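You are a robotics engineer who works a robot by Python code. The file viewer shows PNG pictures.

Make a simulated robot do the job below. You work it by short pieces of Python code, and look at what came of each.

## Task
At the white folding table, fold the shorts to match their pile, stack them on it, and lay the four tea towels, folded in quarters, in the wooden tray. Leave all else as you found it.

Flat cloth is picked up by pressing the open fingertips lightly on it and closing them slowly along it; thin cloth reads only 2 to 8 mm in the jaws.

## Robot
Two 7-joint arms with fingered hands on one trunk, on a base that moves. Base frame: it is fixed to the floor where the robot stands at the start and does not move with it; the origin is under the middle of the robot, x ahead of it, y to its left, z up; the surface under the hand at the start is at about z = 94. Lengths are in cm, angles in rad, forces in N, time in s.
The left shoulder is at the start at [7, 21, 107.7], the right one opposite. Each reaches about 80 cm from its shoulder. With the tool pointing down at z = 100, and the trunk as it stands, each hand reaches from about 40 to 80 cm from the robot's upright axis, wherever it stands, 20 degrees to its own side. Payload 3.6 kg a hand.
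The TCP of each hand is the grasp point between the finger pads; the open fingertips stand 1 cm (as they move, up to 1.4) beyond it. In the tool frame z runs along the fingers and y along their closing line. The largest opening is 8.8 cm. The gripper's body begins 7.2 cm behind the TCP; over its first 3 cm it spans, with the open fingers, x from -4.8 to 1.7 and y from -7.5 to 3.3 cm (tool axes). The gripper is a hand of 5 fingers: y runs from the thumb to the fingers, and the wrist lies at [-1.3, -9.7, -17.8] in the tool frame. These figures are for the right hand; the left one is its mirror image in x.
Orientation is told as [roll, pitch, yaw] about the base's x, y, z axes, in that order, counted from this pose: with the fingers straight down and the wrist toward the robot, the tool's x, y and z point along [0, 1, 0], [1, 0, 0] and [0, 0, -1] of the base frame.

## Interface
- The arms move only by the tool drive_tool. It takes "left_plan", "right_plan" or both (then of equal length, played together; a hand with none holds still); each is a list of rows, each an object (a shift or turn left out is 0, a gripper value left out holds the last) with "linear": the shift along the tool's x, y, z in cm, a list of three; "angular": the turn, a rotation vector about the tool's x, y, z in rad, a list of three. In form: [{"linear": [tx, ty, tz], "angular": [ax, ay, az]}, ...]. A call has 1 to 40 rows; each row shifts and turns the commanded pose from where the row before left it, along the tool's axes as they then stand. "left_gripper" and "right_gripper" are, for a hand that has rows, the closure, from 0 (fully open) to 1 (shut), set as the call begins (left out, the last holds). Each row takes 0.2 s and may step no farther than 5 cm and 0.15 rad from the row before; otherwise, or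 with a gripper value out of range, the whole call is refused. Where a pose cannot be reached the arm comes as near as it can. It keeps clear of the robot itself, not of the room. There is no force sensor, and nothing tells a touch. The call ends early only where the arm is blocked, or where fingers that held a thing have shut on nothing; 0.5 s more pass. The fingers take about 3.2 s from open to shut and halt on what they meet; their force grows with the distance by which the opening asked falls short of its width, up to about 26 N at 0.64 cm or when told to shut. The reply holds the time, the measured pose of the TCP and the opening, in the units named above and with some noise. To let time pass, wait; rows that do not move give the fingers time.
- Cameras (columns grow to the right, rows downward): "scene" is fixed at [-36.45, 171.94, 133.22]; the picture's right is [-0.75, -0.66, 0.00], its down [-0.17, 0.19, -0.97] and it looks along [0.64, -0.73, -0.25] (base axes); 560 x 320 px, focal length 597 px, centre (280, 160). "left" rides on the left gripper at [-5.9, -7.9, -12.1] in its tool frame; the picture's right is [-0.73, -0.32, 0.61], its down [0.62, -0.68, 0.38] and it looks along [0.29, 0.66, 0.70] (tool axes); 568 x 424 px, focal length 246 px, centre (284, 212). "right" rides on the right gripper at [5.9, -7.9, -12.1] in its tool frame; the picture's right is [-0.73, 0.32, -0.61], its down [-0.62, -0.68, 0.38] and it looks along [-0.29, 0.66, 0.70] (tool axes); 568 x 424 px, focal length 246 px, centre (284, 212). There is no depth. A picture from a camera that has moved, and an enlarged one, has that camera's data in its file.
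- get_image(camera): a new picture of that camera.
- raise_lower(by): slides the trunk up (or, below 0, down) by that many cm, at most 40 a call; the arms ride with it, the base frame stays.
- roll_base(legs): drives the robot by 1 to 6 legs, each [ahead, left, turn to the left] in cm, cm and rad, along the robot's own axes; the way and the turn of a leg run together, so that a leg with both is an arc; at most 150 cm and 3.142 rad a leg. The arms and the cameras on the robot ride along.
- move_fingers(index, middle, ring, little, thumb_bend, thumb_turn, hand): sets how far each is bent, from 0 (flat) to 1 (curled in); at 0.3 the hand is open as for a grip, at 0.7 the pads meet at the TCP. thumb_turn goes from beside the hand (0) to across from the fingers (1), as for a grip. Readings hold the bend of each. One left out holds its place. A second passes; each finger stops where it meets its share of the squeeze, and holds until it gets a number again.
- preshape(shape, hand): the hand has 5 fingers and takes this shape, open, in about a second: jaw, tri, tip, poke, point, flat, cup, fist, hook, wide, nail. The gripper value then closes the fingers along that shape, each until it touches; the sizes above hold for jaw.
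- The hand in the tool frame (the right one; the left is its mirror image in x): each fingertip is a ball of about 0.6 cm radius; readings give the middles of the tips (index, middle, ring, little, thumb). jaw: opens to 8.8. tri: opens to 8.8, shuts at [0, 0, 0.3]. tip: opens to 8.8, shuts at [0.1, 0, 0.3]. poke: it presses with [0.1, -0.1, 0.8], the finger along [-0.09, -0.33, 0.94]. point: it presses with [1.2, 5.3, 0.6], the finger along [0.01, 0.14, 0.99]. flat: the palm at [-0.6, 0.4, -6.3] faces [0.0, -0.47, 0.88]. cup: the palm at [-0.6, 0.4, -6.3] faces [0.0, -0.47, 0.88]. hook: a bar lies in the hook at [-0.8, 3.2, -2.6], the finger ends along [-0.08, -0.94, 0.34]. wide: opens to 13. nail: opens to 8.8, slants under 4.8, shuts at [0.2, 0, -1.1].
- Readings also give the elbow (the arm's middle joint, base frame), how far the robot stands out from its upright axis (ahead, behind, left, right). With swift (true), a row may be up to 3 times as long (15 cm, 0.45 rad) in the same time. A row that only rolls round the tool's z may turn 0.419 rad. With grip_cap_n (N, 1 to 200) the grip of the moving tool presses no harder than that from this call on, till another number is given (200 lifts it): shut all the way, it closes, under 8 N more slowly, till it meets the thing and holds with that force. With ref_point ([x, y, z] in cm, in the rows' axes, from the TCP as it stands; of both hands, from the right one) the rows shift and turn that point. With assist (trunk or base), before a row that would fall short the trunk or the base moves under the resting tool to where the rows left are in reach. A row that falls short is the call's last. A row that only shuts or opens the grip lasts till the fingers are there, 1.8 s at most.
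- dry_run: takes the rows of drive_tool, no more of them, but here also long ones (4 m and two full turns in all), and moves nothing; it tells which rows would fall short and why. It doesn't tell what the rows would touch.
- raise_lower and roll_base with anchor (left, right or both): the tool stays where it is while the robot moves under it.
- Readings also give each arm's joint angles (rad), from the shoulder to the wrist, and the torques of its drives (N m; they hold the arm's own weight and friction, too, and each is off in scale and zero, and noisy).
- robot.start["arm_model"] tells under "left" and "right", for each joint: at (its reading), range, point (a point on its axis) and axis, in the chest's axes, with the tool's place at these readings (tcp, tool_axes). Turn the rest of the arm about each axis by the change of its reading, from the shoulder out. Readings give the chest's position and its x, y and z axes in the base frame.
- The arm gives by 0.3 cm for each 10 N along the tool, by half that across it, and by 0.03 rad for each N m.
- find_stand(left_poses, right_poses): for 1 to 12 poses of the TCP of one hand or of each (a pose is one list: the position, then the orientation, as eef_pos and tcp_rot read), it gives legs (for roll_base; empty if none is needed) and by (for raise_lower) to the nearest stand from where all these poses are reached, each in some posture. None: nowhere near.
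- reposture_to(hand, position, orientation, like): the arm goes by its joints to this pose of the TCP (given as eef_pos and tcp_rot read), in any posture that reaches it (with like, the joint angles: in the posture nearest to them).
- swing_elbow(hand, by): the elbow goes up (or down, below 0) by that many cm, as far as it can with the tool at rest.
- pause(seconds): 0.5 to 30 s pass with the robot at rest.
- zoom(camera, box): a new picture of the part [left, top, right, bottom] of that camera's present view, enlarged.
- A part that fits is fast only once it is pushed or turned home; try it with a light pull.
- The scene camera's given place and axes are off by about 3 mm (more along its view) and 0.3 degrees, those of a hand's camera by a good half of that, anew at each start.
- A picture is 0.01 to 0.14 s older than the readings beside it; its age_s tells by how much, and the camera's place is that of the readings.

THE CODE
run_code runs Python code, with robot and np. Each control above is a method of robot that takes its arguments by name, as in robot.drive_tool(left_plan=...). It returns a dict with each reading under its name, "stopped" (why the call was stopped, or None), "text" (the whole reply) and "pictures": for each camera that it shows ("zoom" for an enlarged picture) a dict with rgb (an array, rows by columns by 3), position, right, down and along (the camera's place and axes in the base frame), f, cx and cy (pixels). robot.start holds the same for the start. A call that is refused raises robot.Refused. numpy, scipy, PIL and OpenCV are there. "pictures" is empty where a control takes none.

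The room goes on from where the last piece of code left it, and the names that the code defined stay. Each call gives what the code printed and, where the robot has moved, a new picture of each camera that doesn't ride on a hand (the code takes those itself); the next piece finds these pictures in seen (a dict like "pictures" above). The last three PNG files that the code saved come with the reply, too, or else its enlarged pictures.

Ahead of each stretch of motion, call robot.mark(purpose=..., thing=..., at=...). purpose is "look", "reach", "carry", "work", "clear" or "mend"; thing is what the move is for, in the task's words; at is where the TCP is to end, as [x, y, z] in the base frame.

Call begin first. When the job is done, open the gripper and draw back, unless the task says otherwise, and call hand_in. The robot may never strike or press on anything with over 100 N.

Request:
begin()

```text
The code runs in /workdir/runs/start0.
t: 0.0
left_eef_pos: [30.2, 41.44, 98.04]
left_tcp_rot: [-0.002, 0.0, 0.002]
left_grip_width: 8.79
left_shape: jaw
left_bend: [0.3, 0.3, 0.3, 0.3, 0.3, 0.97]
left_fingertips: [[-0.48, 4.9, 0.28], [0.82, 5.07, 0.35], [2.36, 4.94, 0.02], [3.64, 4.84, -1.62], [0.02, -5.02, 0.14]]
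left_joint angles: [-1.15, 1.042, 1.655, 2.421, 1.562, -1.412, 0.326]
left_joint torques: [-0.23, 4.17, 4.48, -0.64, -0.14, 0.44, 0.01]
left_elbow: [-5.0, 49.0, 102.7]
right_eef_pos: [55.0, 4.61, 100.46]
right_tcp_rot: [0.0, 0.0, 0.0]
right_grip_width: 8.79
right_shape: jaw
right_bend: [0.3, 0.3, 0.3, 0.3, 0.3, 0.97]
right_fingertips: [[0.52, 5.01, 0.19], [-0.88, 4.96, 0.26], [-2.35, 4.95, -0.01], [-3.6, 4.81, -1.58], [-0.02, -5.03, 0.13]]
right_joint angles: [2.136, 0.161, -1.936, 1.573, -1.66, 1.192, -1.696]
right_joint torques: [13.07, 1.29, 4.24, -1.23, -0.46, -0.16, 0.02]
right_elbow: [33.5, -23.2, 123.3]
trunk travel left (down, up): [-61.3, 32.7]
robot x, y, heading: [0.08, 0.06, -0.002]
stands out: [61.0, 27.0, 55.0, 30.0]
chest position: [0.19, 0.17, 107.73]
chest axes: [[1.0, 0.0, -0.0017], [0.0, 1.0, -0.0016], [0.0017, 0.0016, 1.0]]
at 0 s; pictures: scene
```

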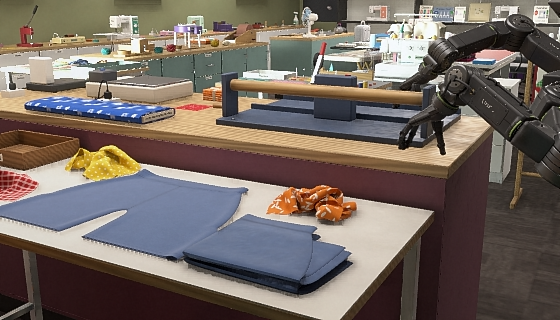

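```python
import numpy as np, json
from PIL import Image
print(robot.start.keys())
print(robot.start['text'] if 'text' in robot.start else '')
print(json.dumps(robot.start['arm_model'],default=lambda o: np.array(o).tolist())[:3000])
def save(p,name,scale=1):
    im=Image.fromarray(np.array(p['rgb']).astype(np.uint8))
    if scale!=1: im=im.resize((int(im.width*scale),int(im.height*scale)),Image.LANCZOS)
    im.save(name)
P={}
for c in ['scene','left','right']:
    r=robot.get_image(camera=c)
    p=r['pictures'][c]
    P[c]=p
    print(c,{k:v for k,v in p.items() if k!='rgb'})
    save(p,c+'.png',2)
```

```text
dict_keys(['stopped', 'text', 't', 'left_eef_pos', 'left_tcp_rot', 'left_grip_width', 'left_shape', 'left_bend', 'left_fingertips', 'left_joint angles', 'left_joint torques', 'left_elbow', 'right_eef_pos', 'right_tcp_rot', 'right_grip_width', 'right_shape', 'right_bend', 'right_fingertips', 'right_joint angles', 'right_joint torques', 'right_elbow', 'trunk travel left (down, up)', 'robot x, y, heading', 'stands out', 'chest position', 'chest axes', 'pictures', 'arm_model'])
t: 0.0
left_eef_pos: [30.2, 41.44, 98.04]
left_tcp_rot: [-0.002, 0.0, 0.002]
left_grip_width: 8.79
left_shape: jaw
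left_bend: [0.3, 0.3, 0.3, 0.3, 0.3, 0.97]
left_fingertips: [[-0.48, 4.9, 0.28], [0.82, 5.07, 0.35], [2.36, 4.94, 0.02], [3.64, 4.84, -1.62], [0.02, -5.02, 0.14]]
left_joint angles: [-1.15, 1.042, 1.655, 2.421, 1.562, -1.412, 0.326]
left_joint torques: [-0.23, 4.17, 4.48, -0.64, -0.14, 0.44, 0.01]
left_elbow: [-5.0, 49.0, 102.7]
right_eef_pos: [55.0, 4.61, 100.46]
right_tcp_rot: [0.0, 0.0, 0.0]
right_grip_width: 8.79
right_shape: jaw
right_bend: [0.3, 0.3, 0.3, 0.3, 0.3, 0.97]
right_fingertips: [[0.52, 5.01, 0.19], [-0.88, 4.96, 0.26], [-2.35, 4.95, -0.01], [-3.6, 4.81, -1.58], [-0.02, -5.03, 0.13]]
right_joint angles: [2.136, 0.161, -1.936, 1.573, -1.66, 1.192, -1.696]
right_joint torques: [13.07, 1.29, 4.24, -1.23, -0.46, -0.16, 0.02]
right_elbow: [33.5, -23.2, 123.3]
trunk travel left (down, up): [-61.3, 32.7]
robot x, y, heading: [0.08, 0.06, -0.002]
stands out: [61.0, 27.0, 55.0, 30.0]
chest position: [0.19, 0.17, 107.73]
chest axes: [[1.0, 0.0, -0.0017], [0.0, 1.0, -0.0016], [0.0017, 0.0016, 1.0]]
{"left": {"at": [-1.15, 1.04126, 1.65475, 2.42025, 1.56172, -1.41215, 0.3269], "range": [[-1.15192, 2.96706], [-0.40143, 2.56563], [-2.56563, 2.56563], [0.03491, 2.51327], [-2.86234, 2.86234], [-1.41372, 1.41372], [-3.00197, 3.00197]], "point": [[6.81, 14.06, 0.05], [6.81, 20.85, 0.06], [2.57, 28.8, -1.83], [-5.14, 48.8, -5.0], [3.46, 48.61, -0.37], [20.11, 42.35, 8.31], [23.44, 42.36, 3.93]], "axis": [[0.0, -1.0, -0.0016], [0.4101, 0.0015, -0.9121], [0.4607, -0.8634, 0.2057], [0.4747, 0.0438, -0.8791], [-0.8412, 0.3163, -0.4385], [-0.2545, -0.9472, -0.195], [-0.6039, -0.0018, 0.797]], "slides": [false, false, false, false, false, false, false], "tcp": [29.85, 41.12, -9.44], "tool_axes": [[-0.0014, 1.0, 0.0012], [1.0, 0.0014, 0.0027], [0.0027, 0.0012, -1.0]]}, "right": {"at":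 [2.13541, 0.16022, -1.93609, 1.57307, -1.65928, 1.19258, -1.69576], "range": [[-1.15192, 2.96706], [-0.40143, 2.56563], [-2.56563, 2.56563], [0.03491, 2.51327], [-2.86234, 2.86234], [-1.41372, 1.41372], [-3.00197, 3.00197]], "point": [[6.81, -14.41, 0.0], [6.81, -21.2, -0.01], [14.48, -22.68, 4.86], [33.29, -23.44, 15.59], [38.66, -15.3, 15.07], [44.91, 2.98, 10.69], [48.23, 2.99, 6.31]], "axis": [[0.0, -1.0, -0.0016], [0.5366, 0.0014, -0.8438], [0.833, -0.1603, 0.5295], [-0.4531, 0.3514, 0.8193], [0.3155, 0.9228, -0.2213], [-0.7905, 0.1265, -0.5993], [0.6044, 0.0025, -0.7967]], "slides": [false, false, false, false, false, false, false], "tcp": [54.65, 4.29, -7.06], "tool_axes": [[0.0, 1.0, 0.0031], [1.0, 0.0, 0.0033], [0.0033, 0.0031, -1.0]]}}
scene {'position': array([-36.45, 171.94, 133.22]), 'right': array([-0.7535, -0.6575,  0.    ]), 'down': array([-0.1659,  0.1901, -0.9676]), 'along': array([ 0.6362, -0.7291, -0.2523]), 'f': 597.1, 'cx': 280.0, 'cy': 160.0, 'age_s': 0.085}
left {'position': array([ 22.35,  35.62, 110.09]), 'right': array([-0.3222, -0.7282, -0.605 ]), 'down': array([-0.6834,  0.6211, -0.3836]), 'along': array([ 0.6551,  0.2899, -0.6978]), 'f': 245.6, 'cx': 284.0, 'cy': 212.0, 'age_s': 0.093}
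right {'position': array([ 47.15,  10.55, 112.5 ]), 'right': array([ 0.3241, -0.7254,  0.6071]), 'down': array([-0.6813, -0.6244, -0.3823]), 'along': array([ 0.6564, -0.2897, -0.6965]), 'f': 245.6, 'cx': 284.0, 'cy': 212.0, 'age_s': 0.072}
at 0 s; pictures: scene.png, left.png, right.png
```

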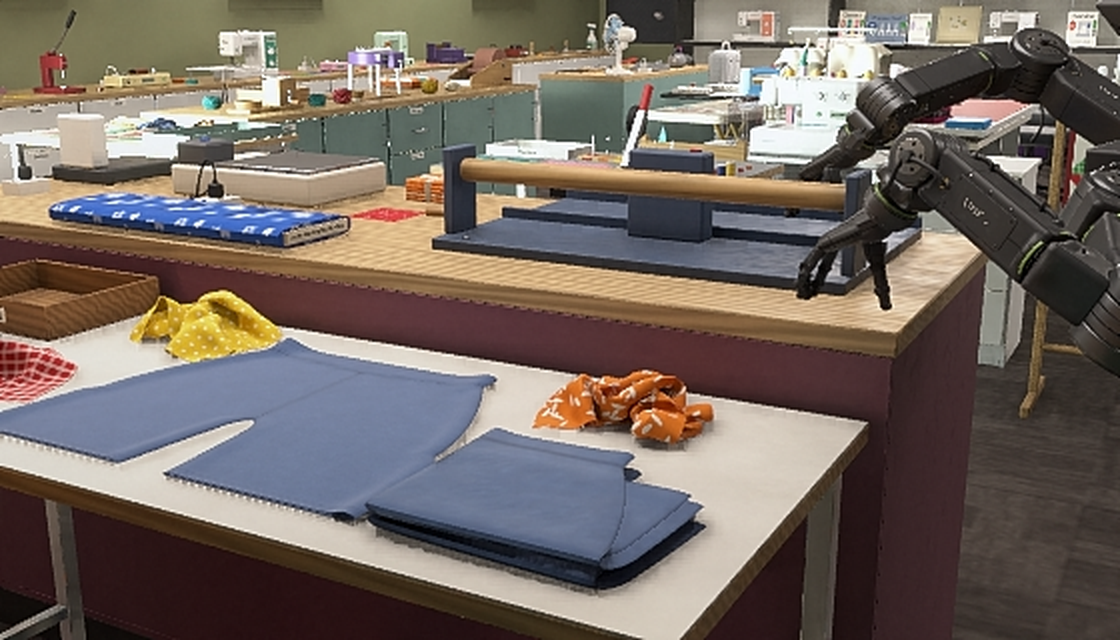

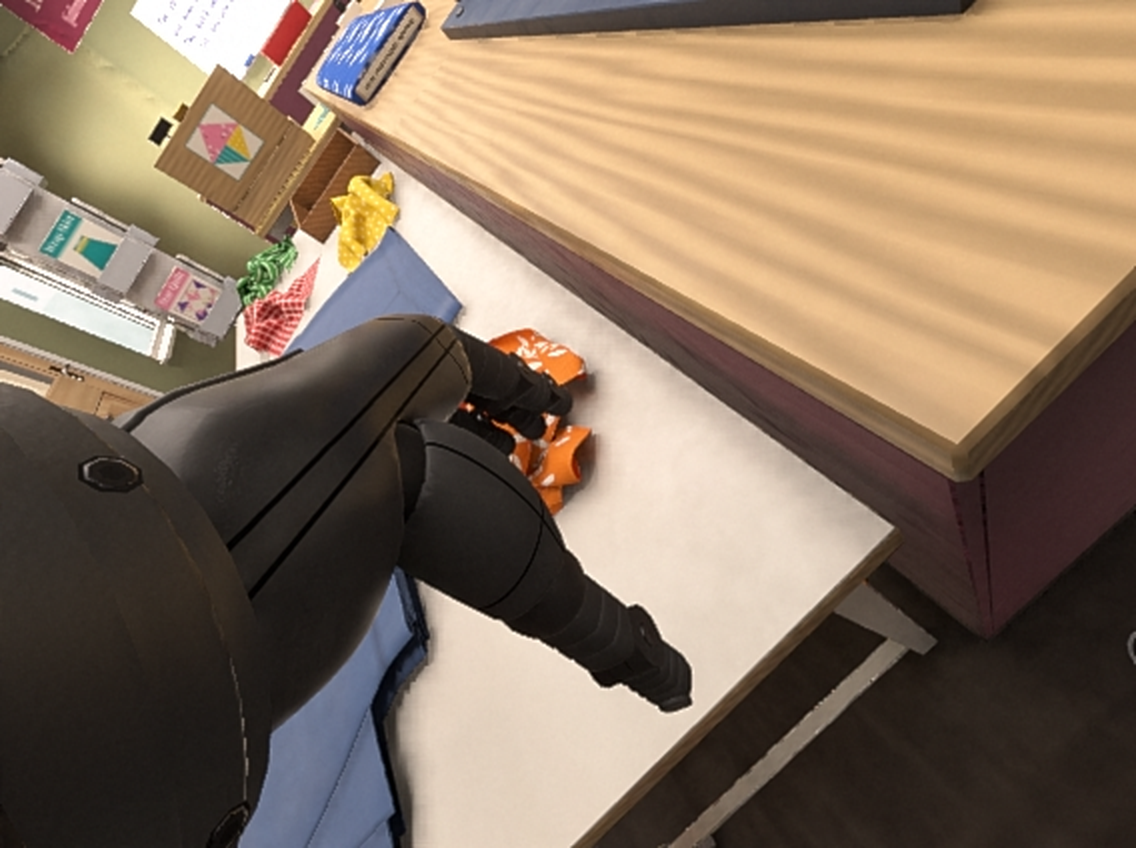

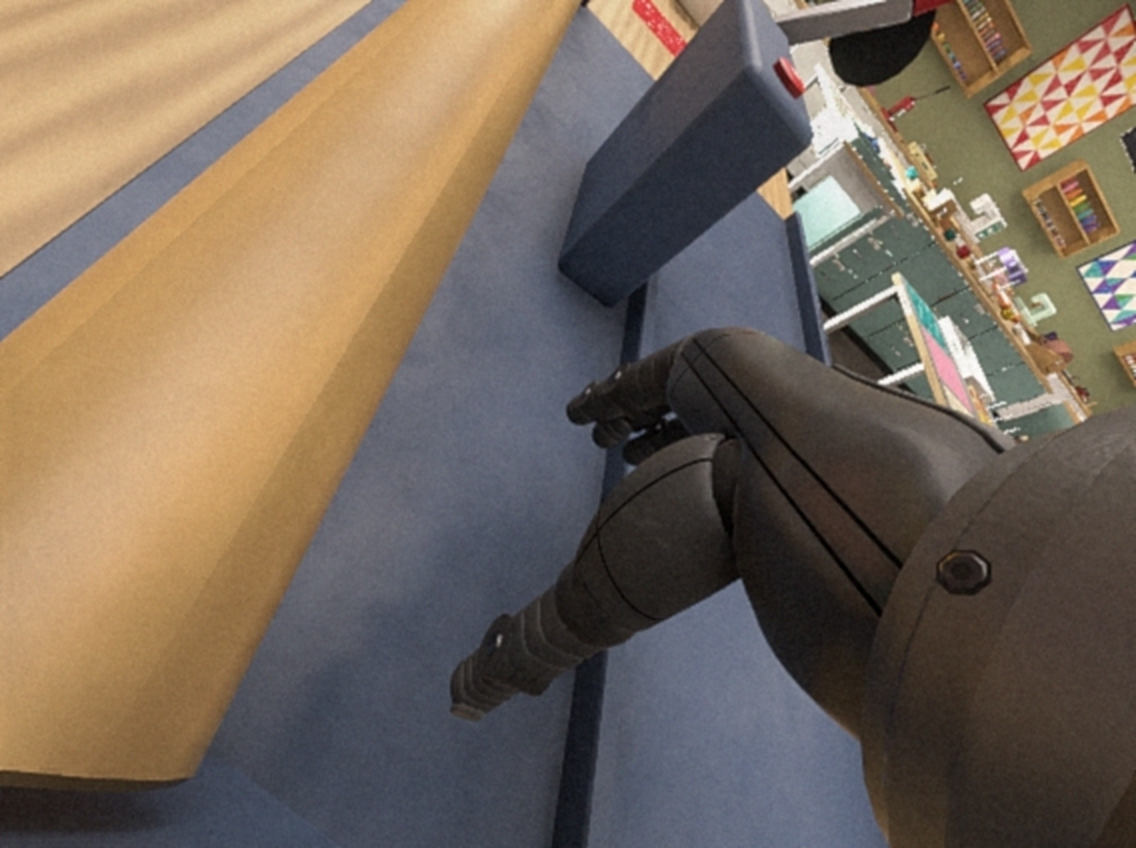

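```python
def ray(p,u,v):
    d=np.array(p['along'])+np.array(p['right'])*(u-p['cx'])/p['f']+np.array(p['down'])*(v-p['cy'])/p['f']
    return np.array(p['position'],float),d/np.linalg.norm(d)
def onz(p,u,v,z):
    o,d=ray(p,u,v); return o+d*(z-o[2])/d[2]
def proj(p,X):
    X=np.array(X,float)-np.array(p['position']); 
    z=X@np.array(p['along']); return np.stack([p['cx']+p['f']*(X@np.array(p['right']))/z, p['cy']+p['f']*(X@np.array(p['down']))/z],-1)
def tri(*obs):
    A=np.zeros((3,3));b=np.zeros(3);R=[]
    for p,u,v in obs:
        o,d=ray(p,u,v);M=np.eye(3)-np.outer(d,d);A+=M;b+=M@o;R.append((o,M))
    X=np.linalg.solve(A,b); return X,[round(float(np.linalg.norm(M@(X-o))),2) for o,M in R]
np.set_printoptions(precision=2,suppress=True)
print('table corner',tri((P['scene'],434,211),(P['left'],447.5,263.5)))
print('counter corner',tri((P['scene'],447,167),(P['left'],480,222)))
print('shorts waist right',tri((P['scene'],248,189),(P['left'],231,152.5)))
print('shorts waist left',tri((P['scene'],145,169),(P['left'],195.5,113)))
for i,b in enumerate([[160,190,380,316],[0,120,220,246],[140,150,360,276]]):
    r=robot.zoom(camera='scene',box=b); p=r['pictures']['zoom']; print(p['rgb'].shape,p['f'],p['cx'],p['cy']); P['z%d'%i]=p; save(p,'z%d.png'%i,1.5)
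```

```text
table corner (array([30.  , 34.13, 80.89]), [0.31, 0.31])
counter corner (array([28.19, 31.88, 92.63]), [0.45, 0.45])
shorts waist right (array([78.2 , 54.16, 81.12]), [0.7, 0.7])
shorts waist left (array([115.73,  62.47,  81.89]), [0.78, 0.78])
(320, 560, 3) 1516.5 305.4 -76.2
(320, 560, 3) 1516.5 711.1 101.6
(320, 560, 3) 1516.5 356.2 25.4
at 0 s; pictures: z0.png, z1.png, z2.png
```

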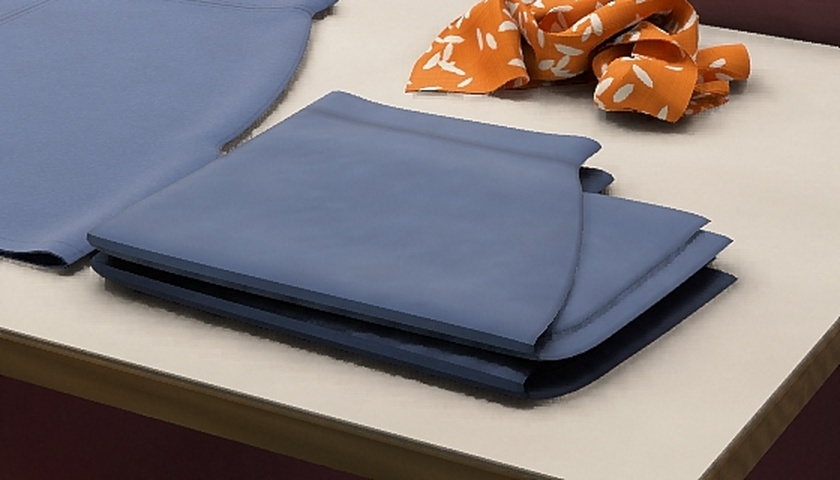

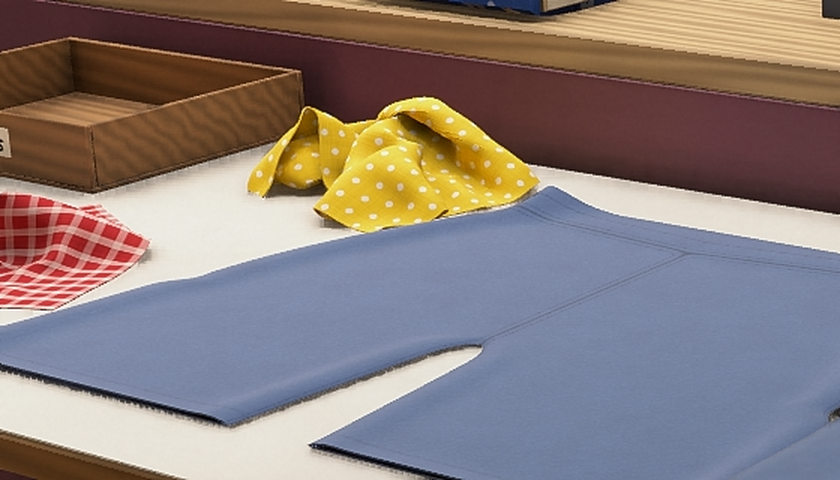

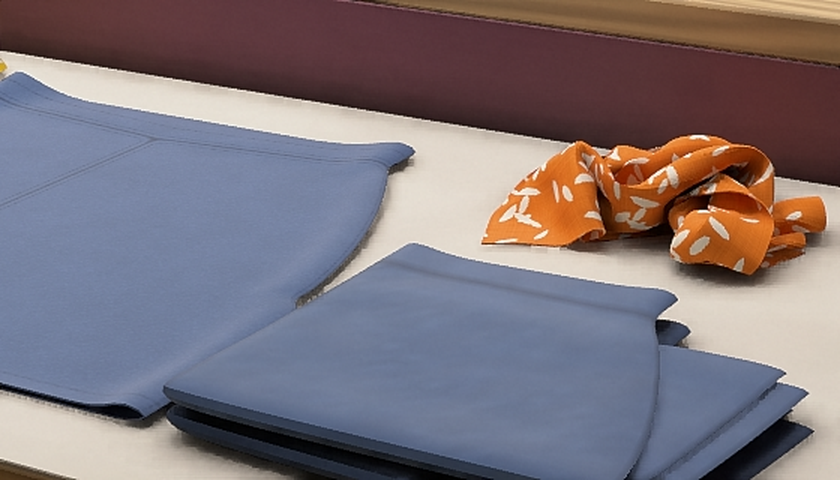

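```python
import cv2
def ortho(p,z,x0,x1,y0,y1,s=6,grid=10,name=None,rot=None):
    # view as a robot facing -y would see it: picture right = -x, picture up = -y
    W=int((x1-x0)*s);H=int((y1-y0)*s)
    xs=x1-(np.arange(W)+.5)/s; ys=y0+(np.arange(H)+.5)/s
    X,Y=np.meshgrid(xs,ys); Q=np.stack([X,Y,np.full_like(X,z)],-1)
    uv=proj(p,Q); dep=(Q-np.array(p['position']))@np.array(p['along'])
    uv[dep<=1]=-10
    im=cv2.remap(np.array(p['rgb']).astype(np.uint8),(uv[...,0]-.5).astype(np.float32),(uv[...,1]-.5).astype(np.float32),cv2.INTER_CUBIC)
    im=np.ascontiguousarray(im)
    if grid:
        ov=im.copy()
        for x in np.arange(np.ceil(x0/grid)*grid,x1,grid):
            u=int((x1-x)*s); cv2.line(ov,(u,0),(u,H),(0,255,255),1)
        for y in np.arange(np.ceil(y0/grid)*grid,y1,grid):
            v=int((y-y0)*s); cv2.line(ov,(0,v),(W,v),(0,255,255),1)
        im=cv2.addWeighted(ov,.3,im,.7,0)
        for x in np.arange(np.ceil(x0/grid)*grid,x1,grid):
            u=int((x1-x)*s); cv2.putText(im,'%d'%x,(u+2,12),0,.4,(255,0,255),1)
        for y in np.arange(np.ceil(y0/grid)*grid,y1,grid):
            v=int((y-y0)*s); cv2.putText(im,'%d'%y,(2,v-2),0,.4,(255,0,255),1)
    if name: Image.fromarray(im).save(name)
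    return im
ortho(P['scene'],80.5,10,220,20,140,name='o1.png')
ortho(P['left'],80.5,10,220,20,140,name='o2.png')
r=robot.zoom(camera='left',box=[105,45,235,190]); P['zl']=r['pictures']['zoom']; save(P['zl'],'zl.png',2)
```

```text
at 0 s; pictures: o1.png, o2.png, zl.png
```

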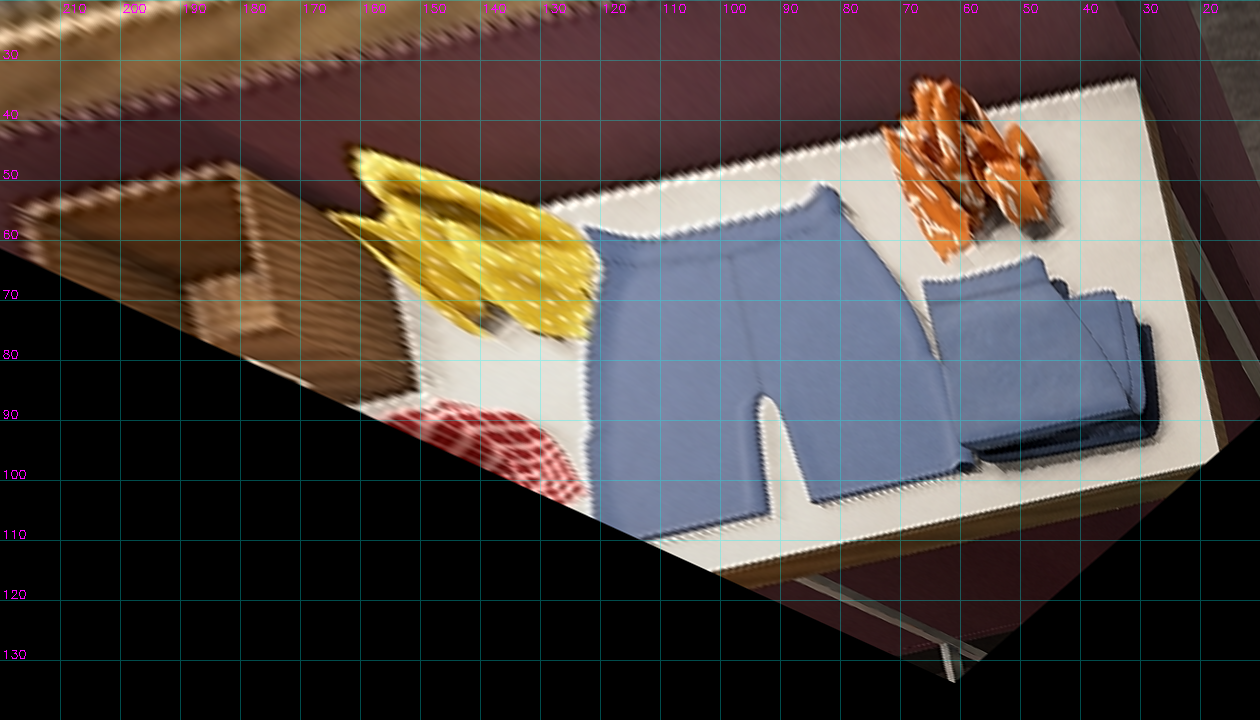

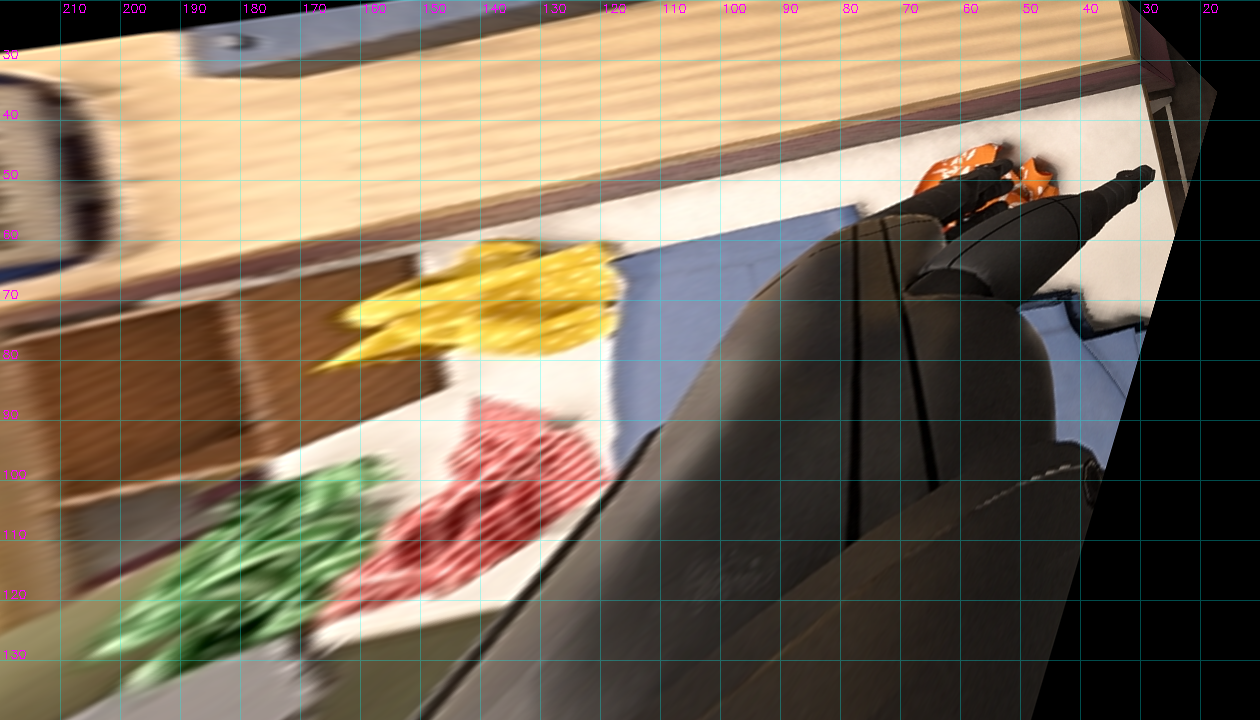

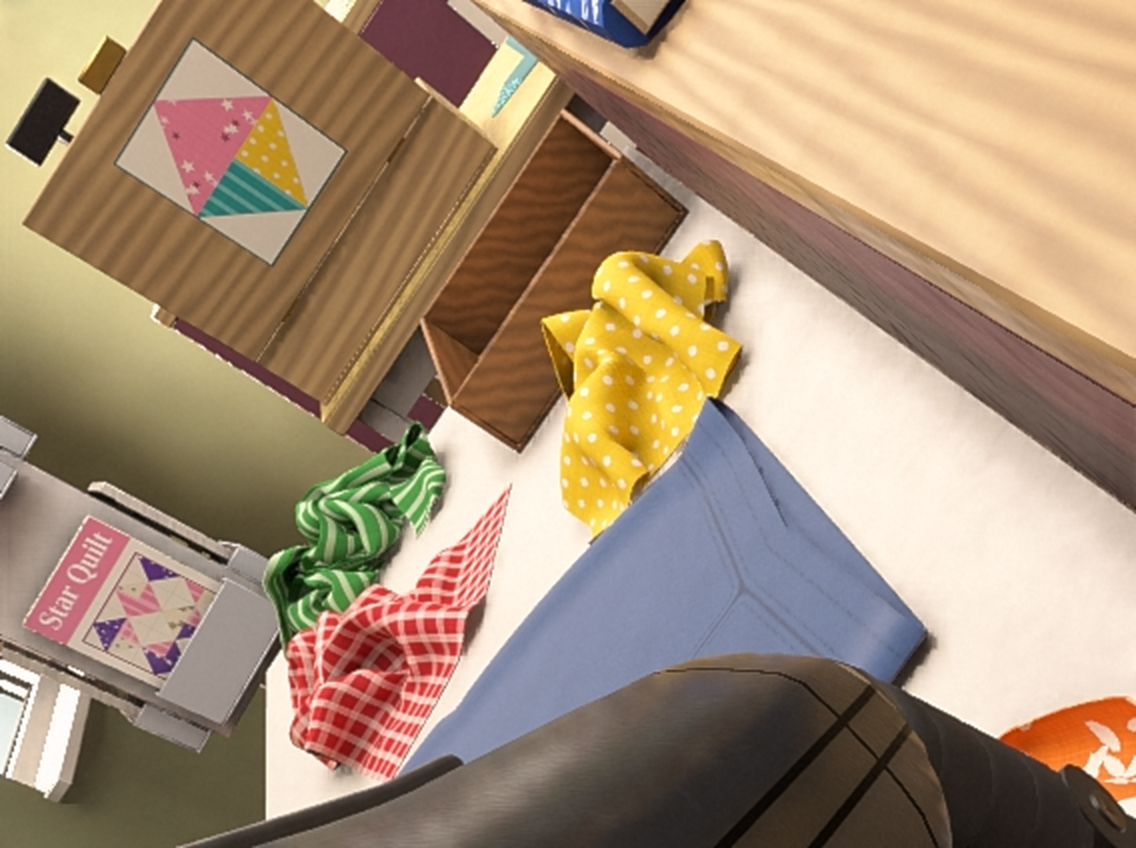

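```python
import time, os
print(os.cpu_count())
from scipy.spatial.transform import Rotation as Rot
from scipy.optimize import least_squares
AM=robot.start['arm_model']
R0=np.array([[0,1,0],[1,0,0],[0,0,-1.]]).T
def rpy2R(rpy): return Rot.from_euler('xyz',rpy).as_matrix()@R0
def R2rpy(R): return Rot.from_matrix(R@R0.T).as_euler('xyz')
def rodr(a,t):
    K=np.array([[0,-a[2],a[1]],[a[2],0,-a[0]],[-a[1],a[0],0]]); return np.eye(3)+np.sin(t)*K+(1-np.cos(t))*K@K
MD={h:dict(at=np.array(AM[h]['at']),rng=np.array(AM[h]['range']),pt=np.array(AM[h]['point']),ax=np.array([np.array(a)/np.linalg.norm(a) for a in AM[h]['axis']]),tcp=np.array(AM[h]['tcp']),R=np.array(AM[h]['tool_axes']).T) for h in ['left','right']}
def fk(h,q,full=False):
    m=MD[h];R=np.eye(3);t=np.zeros(3);pts=[];axs=[]
    for i in range(7):
        pts.append(R@m['pt'][i]+t);axs.append(R@m['ax'][i])
        Ri=rodr(m['ax'][i],q[i]-m['at'][i]); t=t+R@(m['pt'][i]-Ri@m['pt'][i]); R=R@Ri
    p=R@m['tcp']+t; Rt=R@m['R']
    return (p,Rt,np.array(pts),np.array(axs)) if full else (p,Rt)
def ik(h,p,R,q0,it=60,marg=0.03):
    m=MD[h];q=np.array(q0,float);lo=m['rng'][:,0]+marg;hi=m['rng'][:,1]-marg;q=np.clip(q,lo,hi)
    for k in range(it):
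        pp,RR,pts,axs=fk(h,q,True)
        e=np.r_[(p-pp)/30,Rot.from_matrix(R@RR.T).as_rotvec()]
        if np.linalg.norm(e)<1e-3: break
        J=np.vstack([np.cross(axs,pp-pts).T/30,axs.T]); free=np.ones(7,bool)
        for _ in range(3):
            Jf=J*free; dq=Jf.T@np.linalg.solve(Jf@Jf.T+0.003*np.eye(6),e)
            bad=((q<=lo+1e-6)&(dq<0))|((q>=hi-1e-6)&(dq>0))
            if not (bad&free).any(): break
            free&=~bad
        n=np.abs(dq).max(); 
        if n>.3: dq*=.3/n
        q=np.clip(q+dq,lo,hi)
    return q,np.linalg.norm(e)
# table edges from the scene picture
S=P['scene']
for z in [80,80.5,81]:
    a=onz(S,434,211,z);b=onz(S,351,319,z);c=onz(S,0,232.5,z);d=onz(S,300,315,z);e=onz(S,140,164,z)
    print(z,a,b,c,d,e,np.arctan2(*(b-a)[[1,0]])-np.pi/2,np.arctan2(*(c-d)[[1,0]]),np.arctan2(*(e-a)[[1,0]]))
print('post',tri((S,428,85),(P['left'],480,0)))
for i,b in enumerate([[380,50,500,160]]):
    r=robot.zoom(camera='scene',box=b); p=r['pictures']['zoom']; save(p,'z%d.png'%i,1.5)
```

```text
2
80 [31.51 31.73 80.  ] [15.98 92.97 80.  ] [103.07 114.7   80.  ] [23.58 97.76 80.  ] [130.49  53.96  80.  ] 0.24822363004287085 0.21002835372065573 0.2209593120928932
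80.5 [30.87 33.04 80.5 ] [15.49 93.72 80.5 ] [101.76 115.24  80.5 ] [23.02 98.46 80.5 ] [128.92  55.07  80.5 ] 0.24822363004287085 0.2100283537206554 0.22095931209289352
81 [30.23 34.36 81.  ] [15.   94.46 81.  ] [100.45 115.78  81.  ] [22.45 99.15 81.  ] [127.36  56.18  81.  ] 0.24822363004287085 0.21002835372065548 0.22095931209289335
post (array([ 29.07,  34.95, 110.82]), [5.29, 5.29])
at 0 s; pictures: z0.png
```

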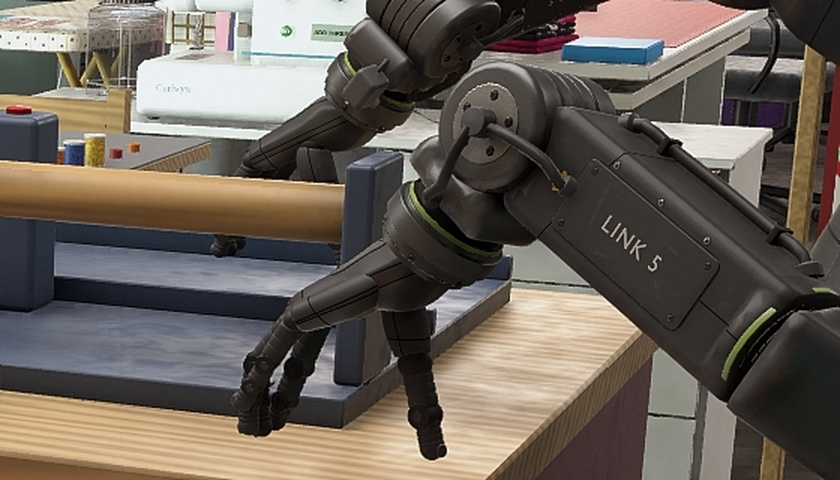

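```python
rng=np.random.default_rng(0)
seeds={h:[MD[h]['at']] for h in MD}
mir=np.array([1,1,-1,1,-1,-1,-1])
print(fk('left',MD['right']['at']*np.array([1,1,-1,1,-1,1,-1]))[0],fk('left',MD['right']['at']*mir)[0],fk('left',MD['right']['at']*np.array([1,1,-1,1,-1,-1,1]))[0],fk('left',MD['right']['at']*np.array([1,1,1,1,1,1,1]))[0])
def reach(h,p,R,n=4):
    for s in [MD[h]['at']]+[rng.uniform(*MD[h]['rng'].T) for _ in range(n)]:
        q,e=ik(h,np.array(p,float),R,s,it=40)
        if e<5e-3: return q
    return None
t0=time.time()
for H in [112,122,132]:
  for z in [81,125]:
    print('H',H,'z',z)
    for x in [85,75,65,55,45,35,25]:
        print(x,' '.join(''.join('#' if reach('right',[x,y,z-H],rpy2R([0,0,yaw]),2) is not None else '.' for y in [30,20,10,0,-10,-20,-30,-40,-50]) for yaw in [0,0.8]))
print(time.time()-t0)
```

```text
[ 46.98  54.16 -11.85] [24.07 69.47 13.37] [27.94 68.75 18.41] [54.65 -4.61 -7.07]
H 112 z 81
85 ......... .........
75 .....#... .........
65 ..####### ..#....#.
55 .#######. .######.#
45 .######## .#######.
35 ..###.### .########
25 ...#...## .##....##
H 112 z 125
85 ......... .........
75 ......... .........
65 ....###.. .........
55 ..####### ...####..
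45 ..####.## .######..
35 .######## .#####...
25 ........# .#####...
H 122 z 81
85 ......... .........
75 ......... .........
65 ...#####. ...###...
55 ..####### .#####.#.
45 .######## .#####.##
35 ..##.#### .##.#####
25 ....#.### .########
H 122 z 125
85 ......... .........
75 ......... .........
65 ...#####. ...###...
55 ..####### .#######.
45 .######.# .########
35 .#####.## .######.#
25 .###....# .###.####
H 132 z 81
85 ......... .........
75 ......... .........
65 ....###.. .........
55 ..####### ..######.
45 ..###.### .########
35 .#####.## .#..#####
25 ....####. ..#######
H 132 z 125
85 ......... .........
75 .....#... .........
65 ..####### ...#.##..
55 .######## .#######.
45 .######## .########
35 .###...## .########
25 ..#.....# .##.....#
14.808674097061157
at 0 s; pictures: none, as the robot has not moved
```

```python
A_T=0.213; TH=A_T-np.pi/2; O_T=np.array([16.5,97.3,0.]); RT=Rot.from_euler('z',TH).as_matrix()
def T2B(p): return np.array(p,float)@RT.T+O_T
def B2T(p): return (np.array(p,float)-O_T)@RT
def camT(p):
    q=dict(p); q['position']=B2T(p['position'])
    for k in ['right','down','along']: q[k]=np.array(p[k])@RT
    return q
ST={'r':robot.start}
def upd(r):
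    if 'left_eef_pos' in r: ST['r']=r
    return r
def meas(h):
    r=ST['r']; return B2T(r[h+'_eef_pos']), RT.T@rpy2R(r[h+'_tcp_rot'])
CMD={h:meas(h) for h in MD}
def sync(h=None):
    for k in ([h] if h else MD): CMD[k]=meas(k)
def basepose():
    x,y,t=ST['r']['robot x, y, heading']; p=B2T([x,y,0]); return np.array([p[0],p[1],(t-TH+np.pi)%(2*np.pi)-np.pi])
def status():
    r=ST['r']; print('t',r['t'],'stopped',r['stopped'],'base',basepose(),'H',r['chest position'][2],'out',r['stands out'])
    for h in MD:
        p,R=meas(h); print(' ',h,p,R2rpy(R),'w',r[h+'_grip_width'],'err',p-CMD[h][0],'q',np.array(r[h+'_joint angles']),'elb',B2T(r[h+'_elbow']))
def rows_from(poses,start):
    out=[];p,R=start
    for p2,R2 in poses:
        out.append({'linear':[float(x) for x in R.T@(p2-p)],'angular':[float(x) for x in Rot.from_matrix(R.T@R2).as_rotvec()]}); p,R=p2,R2
    return out
def toR(o): 
    o=np.array(o,float); return o if o.shape==(3,3) else rpy2R(o)
def slerp(Ra,Rb,s): return Ra@Rot.from_rotvec(s*Rot.from_matrix(Ra.T@Rb).as_rotvec()).as_matrix()
def plan(wl=None,wr=None,v=4.5,w=0.14):
    """waypoints: (pos or None, ori or None[, step]) ; both lists equally long. returns dict of pose lists"""
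    W={h:x for h,x in [('left',wl),('right',wr)] if x}
    n=len(next(iter(W.values()))); cur={h:CMD[h] for h in W}; out={h:[] for h in W}
    for i in range(n):
        tg={};k=1
        for h in W:
            wp=W[h][i]; p=cur[h][0] if wp[0] is None else np.array(wp[0],float); R=cur[h][1] if len(wp)<2 or wp[1] is None else toR(wp[1])
            vv=wp[2] if len(wp)>2 else v
            tg[h]=(p,R); k=max(k,int(np.ceil(np.linalg.norm(p-cur[h][0])/vv-1e-6)),int(np.ceil(Rot.from_matrix(cur[h][1].T@R).magnitude()/w-1e-6)))
        for h in W:
            for j in range(1,k+1): out[h].append((cur[h][0]+(tg[h][0]-cur[h][0])*j/k,slerp(cur[h][1],tg[h][1],j/k)))
            cur[h]=tg[h]
    return out
def dry(pl):
    n=len(next(iter(pl.values()))); st=max(1,int(np.ceil(n/40)))
    kw={h+'_plan':rows_from(pl[h][::-1][::st][::-1],CMD[h]) for h in pl}
    r=robot.dry_run(**kw); print(n,'rows:',r['text']); return r
def run(pl,gl=None,gr=None,quiet=False,**kw):
    n=len(next(iter(pl.values())))
    for i in range(0,n,40):
        k={h+'_plan':rows_from(pl[h][i:i+40],CMD[h]) for h in pl}
        if gl is not None: k['left_gripper']=float(gl)
        if gr is not None: k['right_gripper']=float(gr)
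        r=upd(robot.drive_tool(**k,**kw))
        for h in pl: CMD[h]=pl[h][min(n,i+40)-1]
        bad=r['stopped'] or any(np.linalg.norm(meas(h)[0]-CMD[h][0])>1.5 for h in pl)
        if bad:
            print('!!',r['text'][:600]); status()
            for h in pl: sync(h)
            return False
    if not quiet: status()
    return True
def mark(purpose,thing,at): robot.mark(purpose=purpose,thing=thing,at=[float(x) for x in T2B(at)])
IM={}
def shot(c,name=None,scale=2,box=None):
    r=robot.get_image(camera=c) if box is None else robot.zoom(camera=c,box=[int(b) for b in box])
    p=camT(r['pictures'][c if box is None else 'zoom'])
    if name: IM[name]=p; save(p,name+'.png',scale)
    return p
def top(p,z,x0,x1,y0,y1,s=8,grid=10,name=None):
    # table frame top view: up=+X, left=+Y
    W=int((y1-y0)*s);H=int((x1-x0)*s)
    Y,X=np.meshgrid(y1-(np.arange(W)+.5)/s,x1-(np.arange(H)+.5)/s); Q=np.stack([X,Y,np.full_like(X,z)],-1)
    uv=proj(p,Q); dep=(Q-np.array(p['position']))@np.array(p['along']); uv[dep<=1]=-10
    im=np.ascontiguousarray(cv2.remap(np.array(p['rgb']).astype(np.uint8),(uv[...,0]-.5).astype(np.float32),(uv[...,1]-.5).astype(np.float32),cv2.INTER_CUBIC))
    if grid:
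        ov=im.copy(); xs=np.arange(np.ceil(x0/grid)*grid,x1,grid); ys=np.arange(np.ceil(y0/grid)*grid,y1,grid)
        for x in xs: v=int((x1-x)*s); cv2.line(ov,(0,v),(W,v),(0,200,255),1)
        for y in ys: u=int((y1-y)*s); cv2.line(ov,(u,0),(u,H),(0,200,255),1)
        im=cv2.addWeighted(ov,.35,im,.65,0)
        for x in xs: cv2.putText(im,'%d'%x,(2,int((x1-x)*s)-2),0,.45,(255,0,255),1)
        for y in ys: cv2.putText(im,'%d'%y,(int((y1-y)*s)+2,13),0,.45,(255,0,255),1)
    if name: Image.fromarray(im).save(name+'.png')
    return im
CAMOFF={'left':(np.array([-5.9,-7.9,-12.1]),np.array([-0.73,-0.32,0.61]),np.array([0.62,-0.68,0.38]),np.array([0.29,0.66,0.70])),'right':(np.array([5.9,-7.9,-12.1]),np.array([-0.73,0.32,-0.61]),np.array([-0.62,-0.68,0.38]),np.array([-0.29,0.66,0.70]))}
def vcam(h,p,o):
    R=toR(o);c=CAMOFF[h]; return dict(position=np.array(p)+R@c[0],right=R@c[1],down=R@c[2],along=R@c[3],f=245.6,cx=284,cy=212)
status()
top(camT(P['scene']),80.7,-10,80,-10,170,s=7,name='o1')
for yaw,pit in [(1.3,0),(1.5,-.3),(1.8,-.3)]:
    c=vcam('left',[22,42,115],[0,pit,yaw]); print(yaw,pit,proj(c,[[-50,100,0],[-20,100,0],[-20,150,0],[20,150,0],[80,160,0],[-20,150,80]]).round().tolist())
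```

```text
t 0.0 stopped None base [ 91.57 -36.6    1.36] H 107.73 out [61.0, 27.0, 55.0, 30.0]
  left [57.49  1.58 98.04] [-0.    0.    1.36] w 8.79 err [0. 0. 0.] q [-1.15  1.04  1.66  2.42  1.56 -1.41  0.33] elb [ 42.66 -31.22 102.7 ]
  right [ 98.73  18.04 100.46] [0.   0.   1.36] w 8.79 err [0. 0. 0.] q [ 2.14  0.16 -1.94  1.57 -1.66  1.19 -1.7 ] elb [121.37  -8.86 123.3 ]
1.3 0 [[279.0, 338.0], [311.0, 300.0], [271.0, 249.0], [305.0, 205.0], [350.0, 133.0], [166.0, 204.0]]
1.5 -0.3 [[314.0, 368.0], [356.0, 339.0], [326.0, 272.0], [371.0, 236.0], [439.0, 168.0], [238.0, 207.0]]
1.8 -0.3 [[330.0, 318.0], [376.0, 303.0], [359.0, 235.0], [416.0, 207.0], [521.0, 140.0], [280.0, 159.0]]
at 0 s; pictures: o1.png
```

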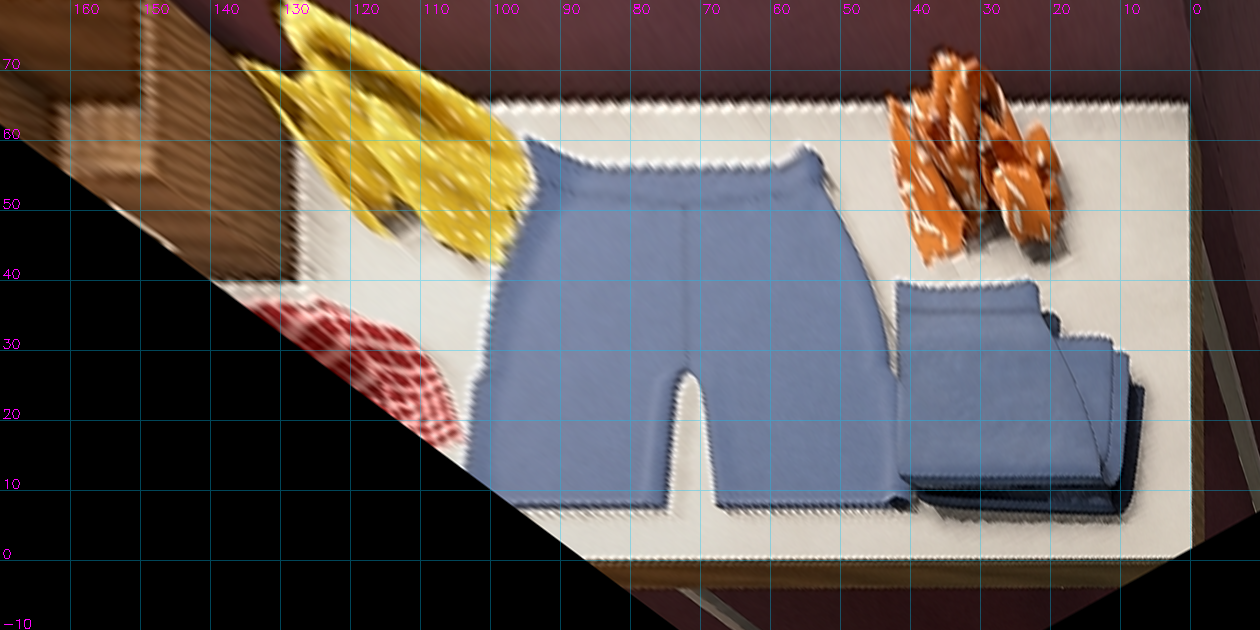

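```python
mark('reach','white folding table',B2T([55,4.6,115.5]))
upd(robot.raise_lower(by=15)); sync(); status()
pl=plan(wl=[(B2T([30,45,118]),RT.T@rpy2R([0,-.15,1.2]))]); dry(pl)
```

```text
t 2.2 stopped None base [ 91.57 -36.6    1.36] H 122.77 out [61.0, 27.0, 55.0, 30.0]
  left [ 57.5    1.55 112.96] [-0.    0.    1.36] w 8.79 err [0. 0. 0.] q [-1.15  1.04  1.65  2.42  1.56 -1.41  0.33] elb [ 42.76 -31.25 117.7 ]
  right [ 98.74  18.05 115.37] [0.   0.   1.36] w 8.79 err [0. 0. 0.] q [ 2.13  0.16 -1.94  1.57 -1.66  1.19 -1.7 ] elb [121.37  -8.86 138.3 ]
9 rows: left hand would fall short: row 1, 2, 3, 4, 5, 6, 7, 8, 9 (row 1: joint 1, 6 at its end (1 is at the shoulder); short by 0.5 cm and 0.07 rad; another posture of the arm reaches the last pose; with assist the robot looks for a place from which the rows are in reach)
left fingertips at the last pose, as now bent (base frame): [[32.2, 49.2, 118.7], [30.9, 49.9, 118.6], [29.6, 50.3, 118.9], [28.2, 50.4, 120.5], [28.1, 40.3, 117.3]]
at 2 s; pictures: scene
```

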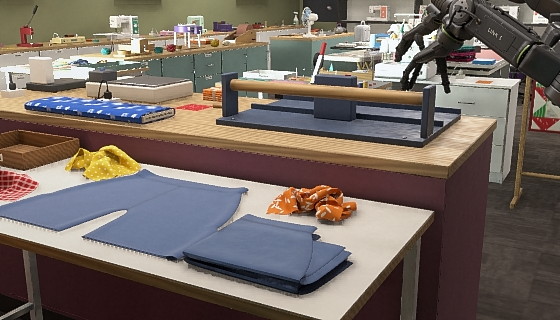

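```python
def margin(h,q): 
    r=MD[h]['rng']; return np.minimum(q-r[:,0],r[:,1]-q)
def sols(h,p,o,n=80):
    out=[]
    for i in range(n):
        q,e=ik(h,np.array(p,float),toR(o),rng.uniform(*MD[h]['rng'].T),it=50)
        if e<3e-3 and all(np.abs(q-x).max()>.45 for x in out): out.append(q)
    return sorted(out,key=lambda q:-margin(h,q).min())
for p,o in [([48,22,-40],[0,0,0]),([48,22,-40],[0,0,-.6]),([45,22,-5],[0,0,0]),([45,22,-5],[0,-.6,-.4]),([40,35,-5],[0,-.15,1.0])]:
    print(p,o)
    for q in sols('left',p,o)[:9]: print('  ',q,round(margin('left',q).min(),2),fk('left',q,True)[2][3])
```

```text
[48, 22, -40] [0, 0, 0]
   [ 1.39  0.93 -2.12  1.94  0.36 -0.88  1.67] 0.45 [26.59 43.91 -5.1 ]
   [ 0.86  0.99 -1.46  1.94  0.38 -0.99  1.29] 0.42 [ 21.56  45.02 -12.09]
   [ 0.48  0.91 -0.96  1.94  0.35 -1.08  1.02] 0.33 [ 17.81  43.62 -17.55]
   [ 0.17  0.67 -0.5   1.94  0.29 -1.19  0.67] 0.22 [ 13.53  38.77 -24.09]
   [ 0.02  0.04  0.05  1.94  0.06 -1.31 -0.03] 0.1 [ 10.27  22.13 -30.53]
   [ 0.83  0.99 -1.42  1.94 -2.77  1.   -1.86] 0.1 [ 21.33  44.98 -12.44]
   [ 1.59  0.82 -2.39  1.94 -2.81  0.82 -1.26] 0.05 [29.18 41.98 -1.67]
[48, 22, -40] [0, 0, -0.6]
   [ 0.77  1.05 -1.29  1.82  0.89 -0.63  0.31] 0.69 [ 19.7   46.12 -11.98]
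   [ 1.27  1.04 -1.94  1.82  0.78 -0.43  0.66] 0.63 [23.58 45.95 -6.13]
   [ 0.38  0.92 -0.76  1.82  0.88 -0.84  0.06] 0.58 [ 16.3   44.04 -17.87]
   [ 1.38  1.01 -2.07  1.82 -2.41  0.39 -2.37] 0.45 [24.55 45.58 -4.8 ]
   [ 1.01  1.07 -1.6   1.82 -2.28  0.54 -2.68] 0.32 [21.52 46.31 -9.15]
   [ 0.14  0.62 -0.3   1.82  0.78 -1.1  -0.23] 0.31 [ 13.17  38.09 -24.68]
   [ 0.09  0.23  0.05  1.82 -2.55  1.37  2.58] 0.05 [ 12.35  28.17 -29.35]
   [ 1.65  0.88 -2.48  1.82 -2.82  0.28 -1.77] 0.04 [27.95 43.27 -0.42]
   [ 1.68  0.85 -2.53  1.82  0.23 -0.27  1.49] 0.04 [28.42 42.82  0.16]
[45, 22, -5] [0, 0, 0]
   [-0.31  2.24  0.56  2.24  1.58 -0.96  1.15] 0.27 [15.35 43.82 18.74]
   [-0.79  2.02  1.16  2.24  1.43 -1.31  1.13] 0.11 [18.81 47.32 10.3 ]
   [ 2.78  0.94 -2.51  2.24  1.55 -1.01  1.15] 0.05 [15.82 44.57 17.55]
   [ 2.2   1.14 -1.81  2.24 -1.73  1.38 -2.03] 0.04 [19.58 47.57  8.58]
   [ 2.2   1.14 -1.81  2.24  1.41 -1.38  1.12] 0.04 [19.58 47.58  8.53]
   [-0.96  2.    1.35  2.24 -1.74  1.38 -2.03] 0.03 [19.67 47.59  8.37]
   [-0.14  2.54  0.27  2.24 -1.39  0.63 -2.03] 0.03 [13.03 37.64 25.14]
[45, 22, -5] [0, -0.6, -0.4]
[40, 35, -5] [0, -0.15, 1.0]
   [-0.04  2.42  0.18  2.36  1.48 -1.31  2.02] 0.11 [10.53 40.61 23.41]
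   [-0.06  2.35  0.22  2.36 -1.69  1.38 -1.13] 0.03 [10.9  42.08 22.01]
at 2 s; pictures: none, as the robot has not moved
```

```python
for p,o in [([30,58,-14],[0,0,1.1]),([25,60,-14],[0,0,1.2]),([22,62,-12],[0,-.1,1.3]),([35,55,-15],[0,0,.9])]:
    print(p,o)
    c=vcam('left',np.array(p)+[0,0,122.8],o); print(proj(c,[[-50,100,0],[-20,100,0],[-20,150,0],[20,150,0],[80,160,0],[-20,150,80]]).round().tolist())
    for q in sols('left',p,o)[:5]: print('  ',q,round(margin('left',q).min(),2),fk('left',q,True)[2][3])
```

```text
[30, 58, -14] [0, 0, 1.1]
[[285.0, 418.0], [316.0, 363.0], [260.0, 303.0], [292.0, 248.0], [327.0, 165.0], [127.0, 278.0]]
   [ 2.48  0.15  1.99  2.12 -1.3  -0.43 -1.51] 0.39 [25.99 28.01 23.09]
   [ 2.01  0.01  1.71  2.12 -1.23 -0.93 -1.27] 0.39 [34.75 24.01 12.67]
   [ 0.53  2.3  -0.95  2.12 -1.89  0.84 -1.66] 0.27 [-1.22 45.32 16.98]
   [ 1.72 -0.01  1.54  2.12  2.    1.2   2.  ] 0.21 [37.12 23.58  4.9 ]
   [ 0.39  2.37 -0.92  2.12  1.28 -0.72  1.54] 0.19 [ 0.67 43.82 19.66]
[25, 60, -14] [0, 0, 1.2]
[[288.0, 392.0], [322.0, 343.0], [270.0, 281.0], [305.0, 230.0], [347.0, 148.0], [144.0, 246.0]]
   [2.41 0.19 1.84 2.15 1.86 0.55 1.64] 0.36 [27.14 29.28 21.63]
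   [ 0.79  2.33 -1.14  2.15 -1.92  0.94 -1.72] 0.23 [-6.13 44.84 14.44]
   [ 1.21  2.23 -1.28  2.15  1.13 -1.22  1.29] 0.2 [-8.44 46.79  6.72]
   [2.79 0.32 1.98 2.15 2.11 0.16 1.17] 0.17 [17.46 32.98 26.31]
   [ 0.62  2.39 -1.1   2.15  1.25 -0.8   1.48] 0.17 [-4.18 43.57 17.75]
[22, 62, -12] [0, -0.1, 1.3]
[[302.0, 396.0], [342.0, 352.0], [293.0, 282.0], [334.0, 235.0], [385.0, 155.0], [180.0, 233.0]]
   [2.25 0.17 1.69 2.19 2.   0.72 1.66] 0.33 [30.23 28.74 18.47]
   [ 2.29  0.17  1.7   2.19 -1.14 -0.68 -1.52] 0.33 [29.41 28.88 19.42]
   [ 1.73  0.16  1.47  2.18 -1.06 -1.2  -1.19] 0.21 [36.19 28.63  5.14]
   [ 0.96  2.39 -1.21  2.18 -2.04  1.05 -1.68] 0.18 [-9.44 43.85 12.58]
   [ 2.8   0.29  1.89  2.19 -0.71 -0.23 -2.25] 0.17 [17.16 32.14 26.8 ]
[35, 55, -15] [0, 0, 0.9]
[[291.0, 475.0], [315.0, 403.0], [249.0, 345.0], [274.0, 281.0], [297.0, 194.0], [95.0, 345.0]]
   [ 0.74  2.06 -0.94  2.11  1.17 -1.02  1.31] 0.4 [-0.27 48.99 10.43]
   [ 2.58  0.19  2.17  2.1  -1.21 -0.33 -1.75] 0.39 [24.01 28.83 24.35]
   [2.59 0.19 2.17 2.1  1.93 0.32 1.38] 0.38 [23.76 29.01 24.47]
   [ 0.77  2.05 -0.95  2.11 -1.98  1.04 -1.85] 0.38 [-0.38 49.17  9.86]
   [ 1.94 -0.08  1.75  2.11  1.97  1.02  1.81] 0.32 [35.68 21.14 10.83]
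at 2 s; pictures: none, as the robot has not moved
```

```python
mark('look','way to the white folding table',B2T([30,58,110]))
upd(robot.reposture_to(hand='left',position=[30,58,110],orientation=[0,0,1.1],like=[0.7,2.15,-0.95,2.11,1.2,-0.95,1.45])); sync(); status()
shot('left','L1'); shot('right','R1')
```

```text
t 6.4 stopped None base [ 91.57 -36.6    1.36] H 122.78 out [61.0, 27.0, 65.0, 30.0]
  left [ 41.22   4.91 110.01] [ 0.   -0.    2.46] w 8.79 err [0. 0. 0.] q [ 0.71  2.26 -0.97  2.14  1.26 -0.98  1.4 ] elb [ 45.76 -30.15 137.3 ]
  right [ 98.71  18.07 115.47] [-0.    0.    1.36] w 8.79 err [0. 0. 0.] q [ 2.14  0.16 -1.94  1.57 -1.66  1.19 -1.7 ] elb [121.37  -8.86 138.4 ]
at 6 s; pictures: scene, L1.png, R1.png
```

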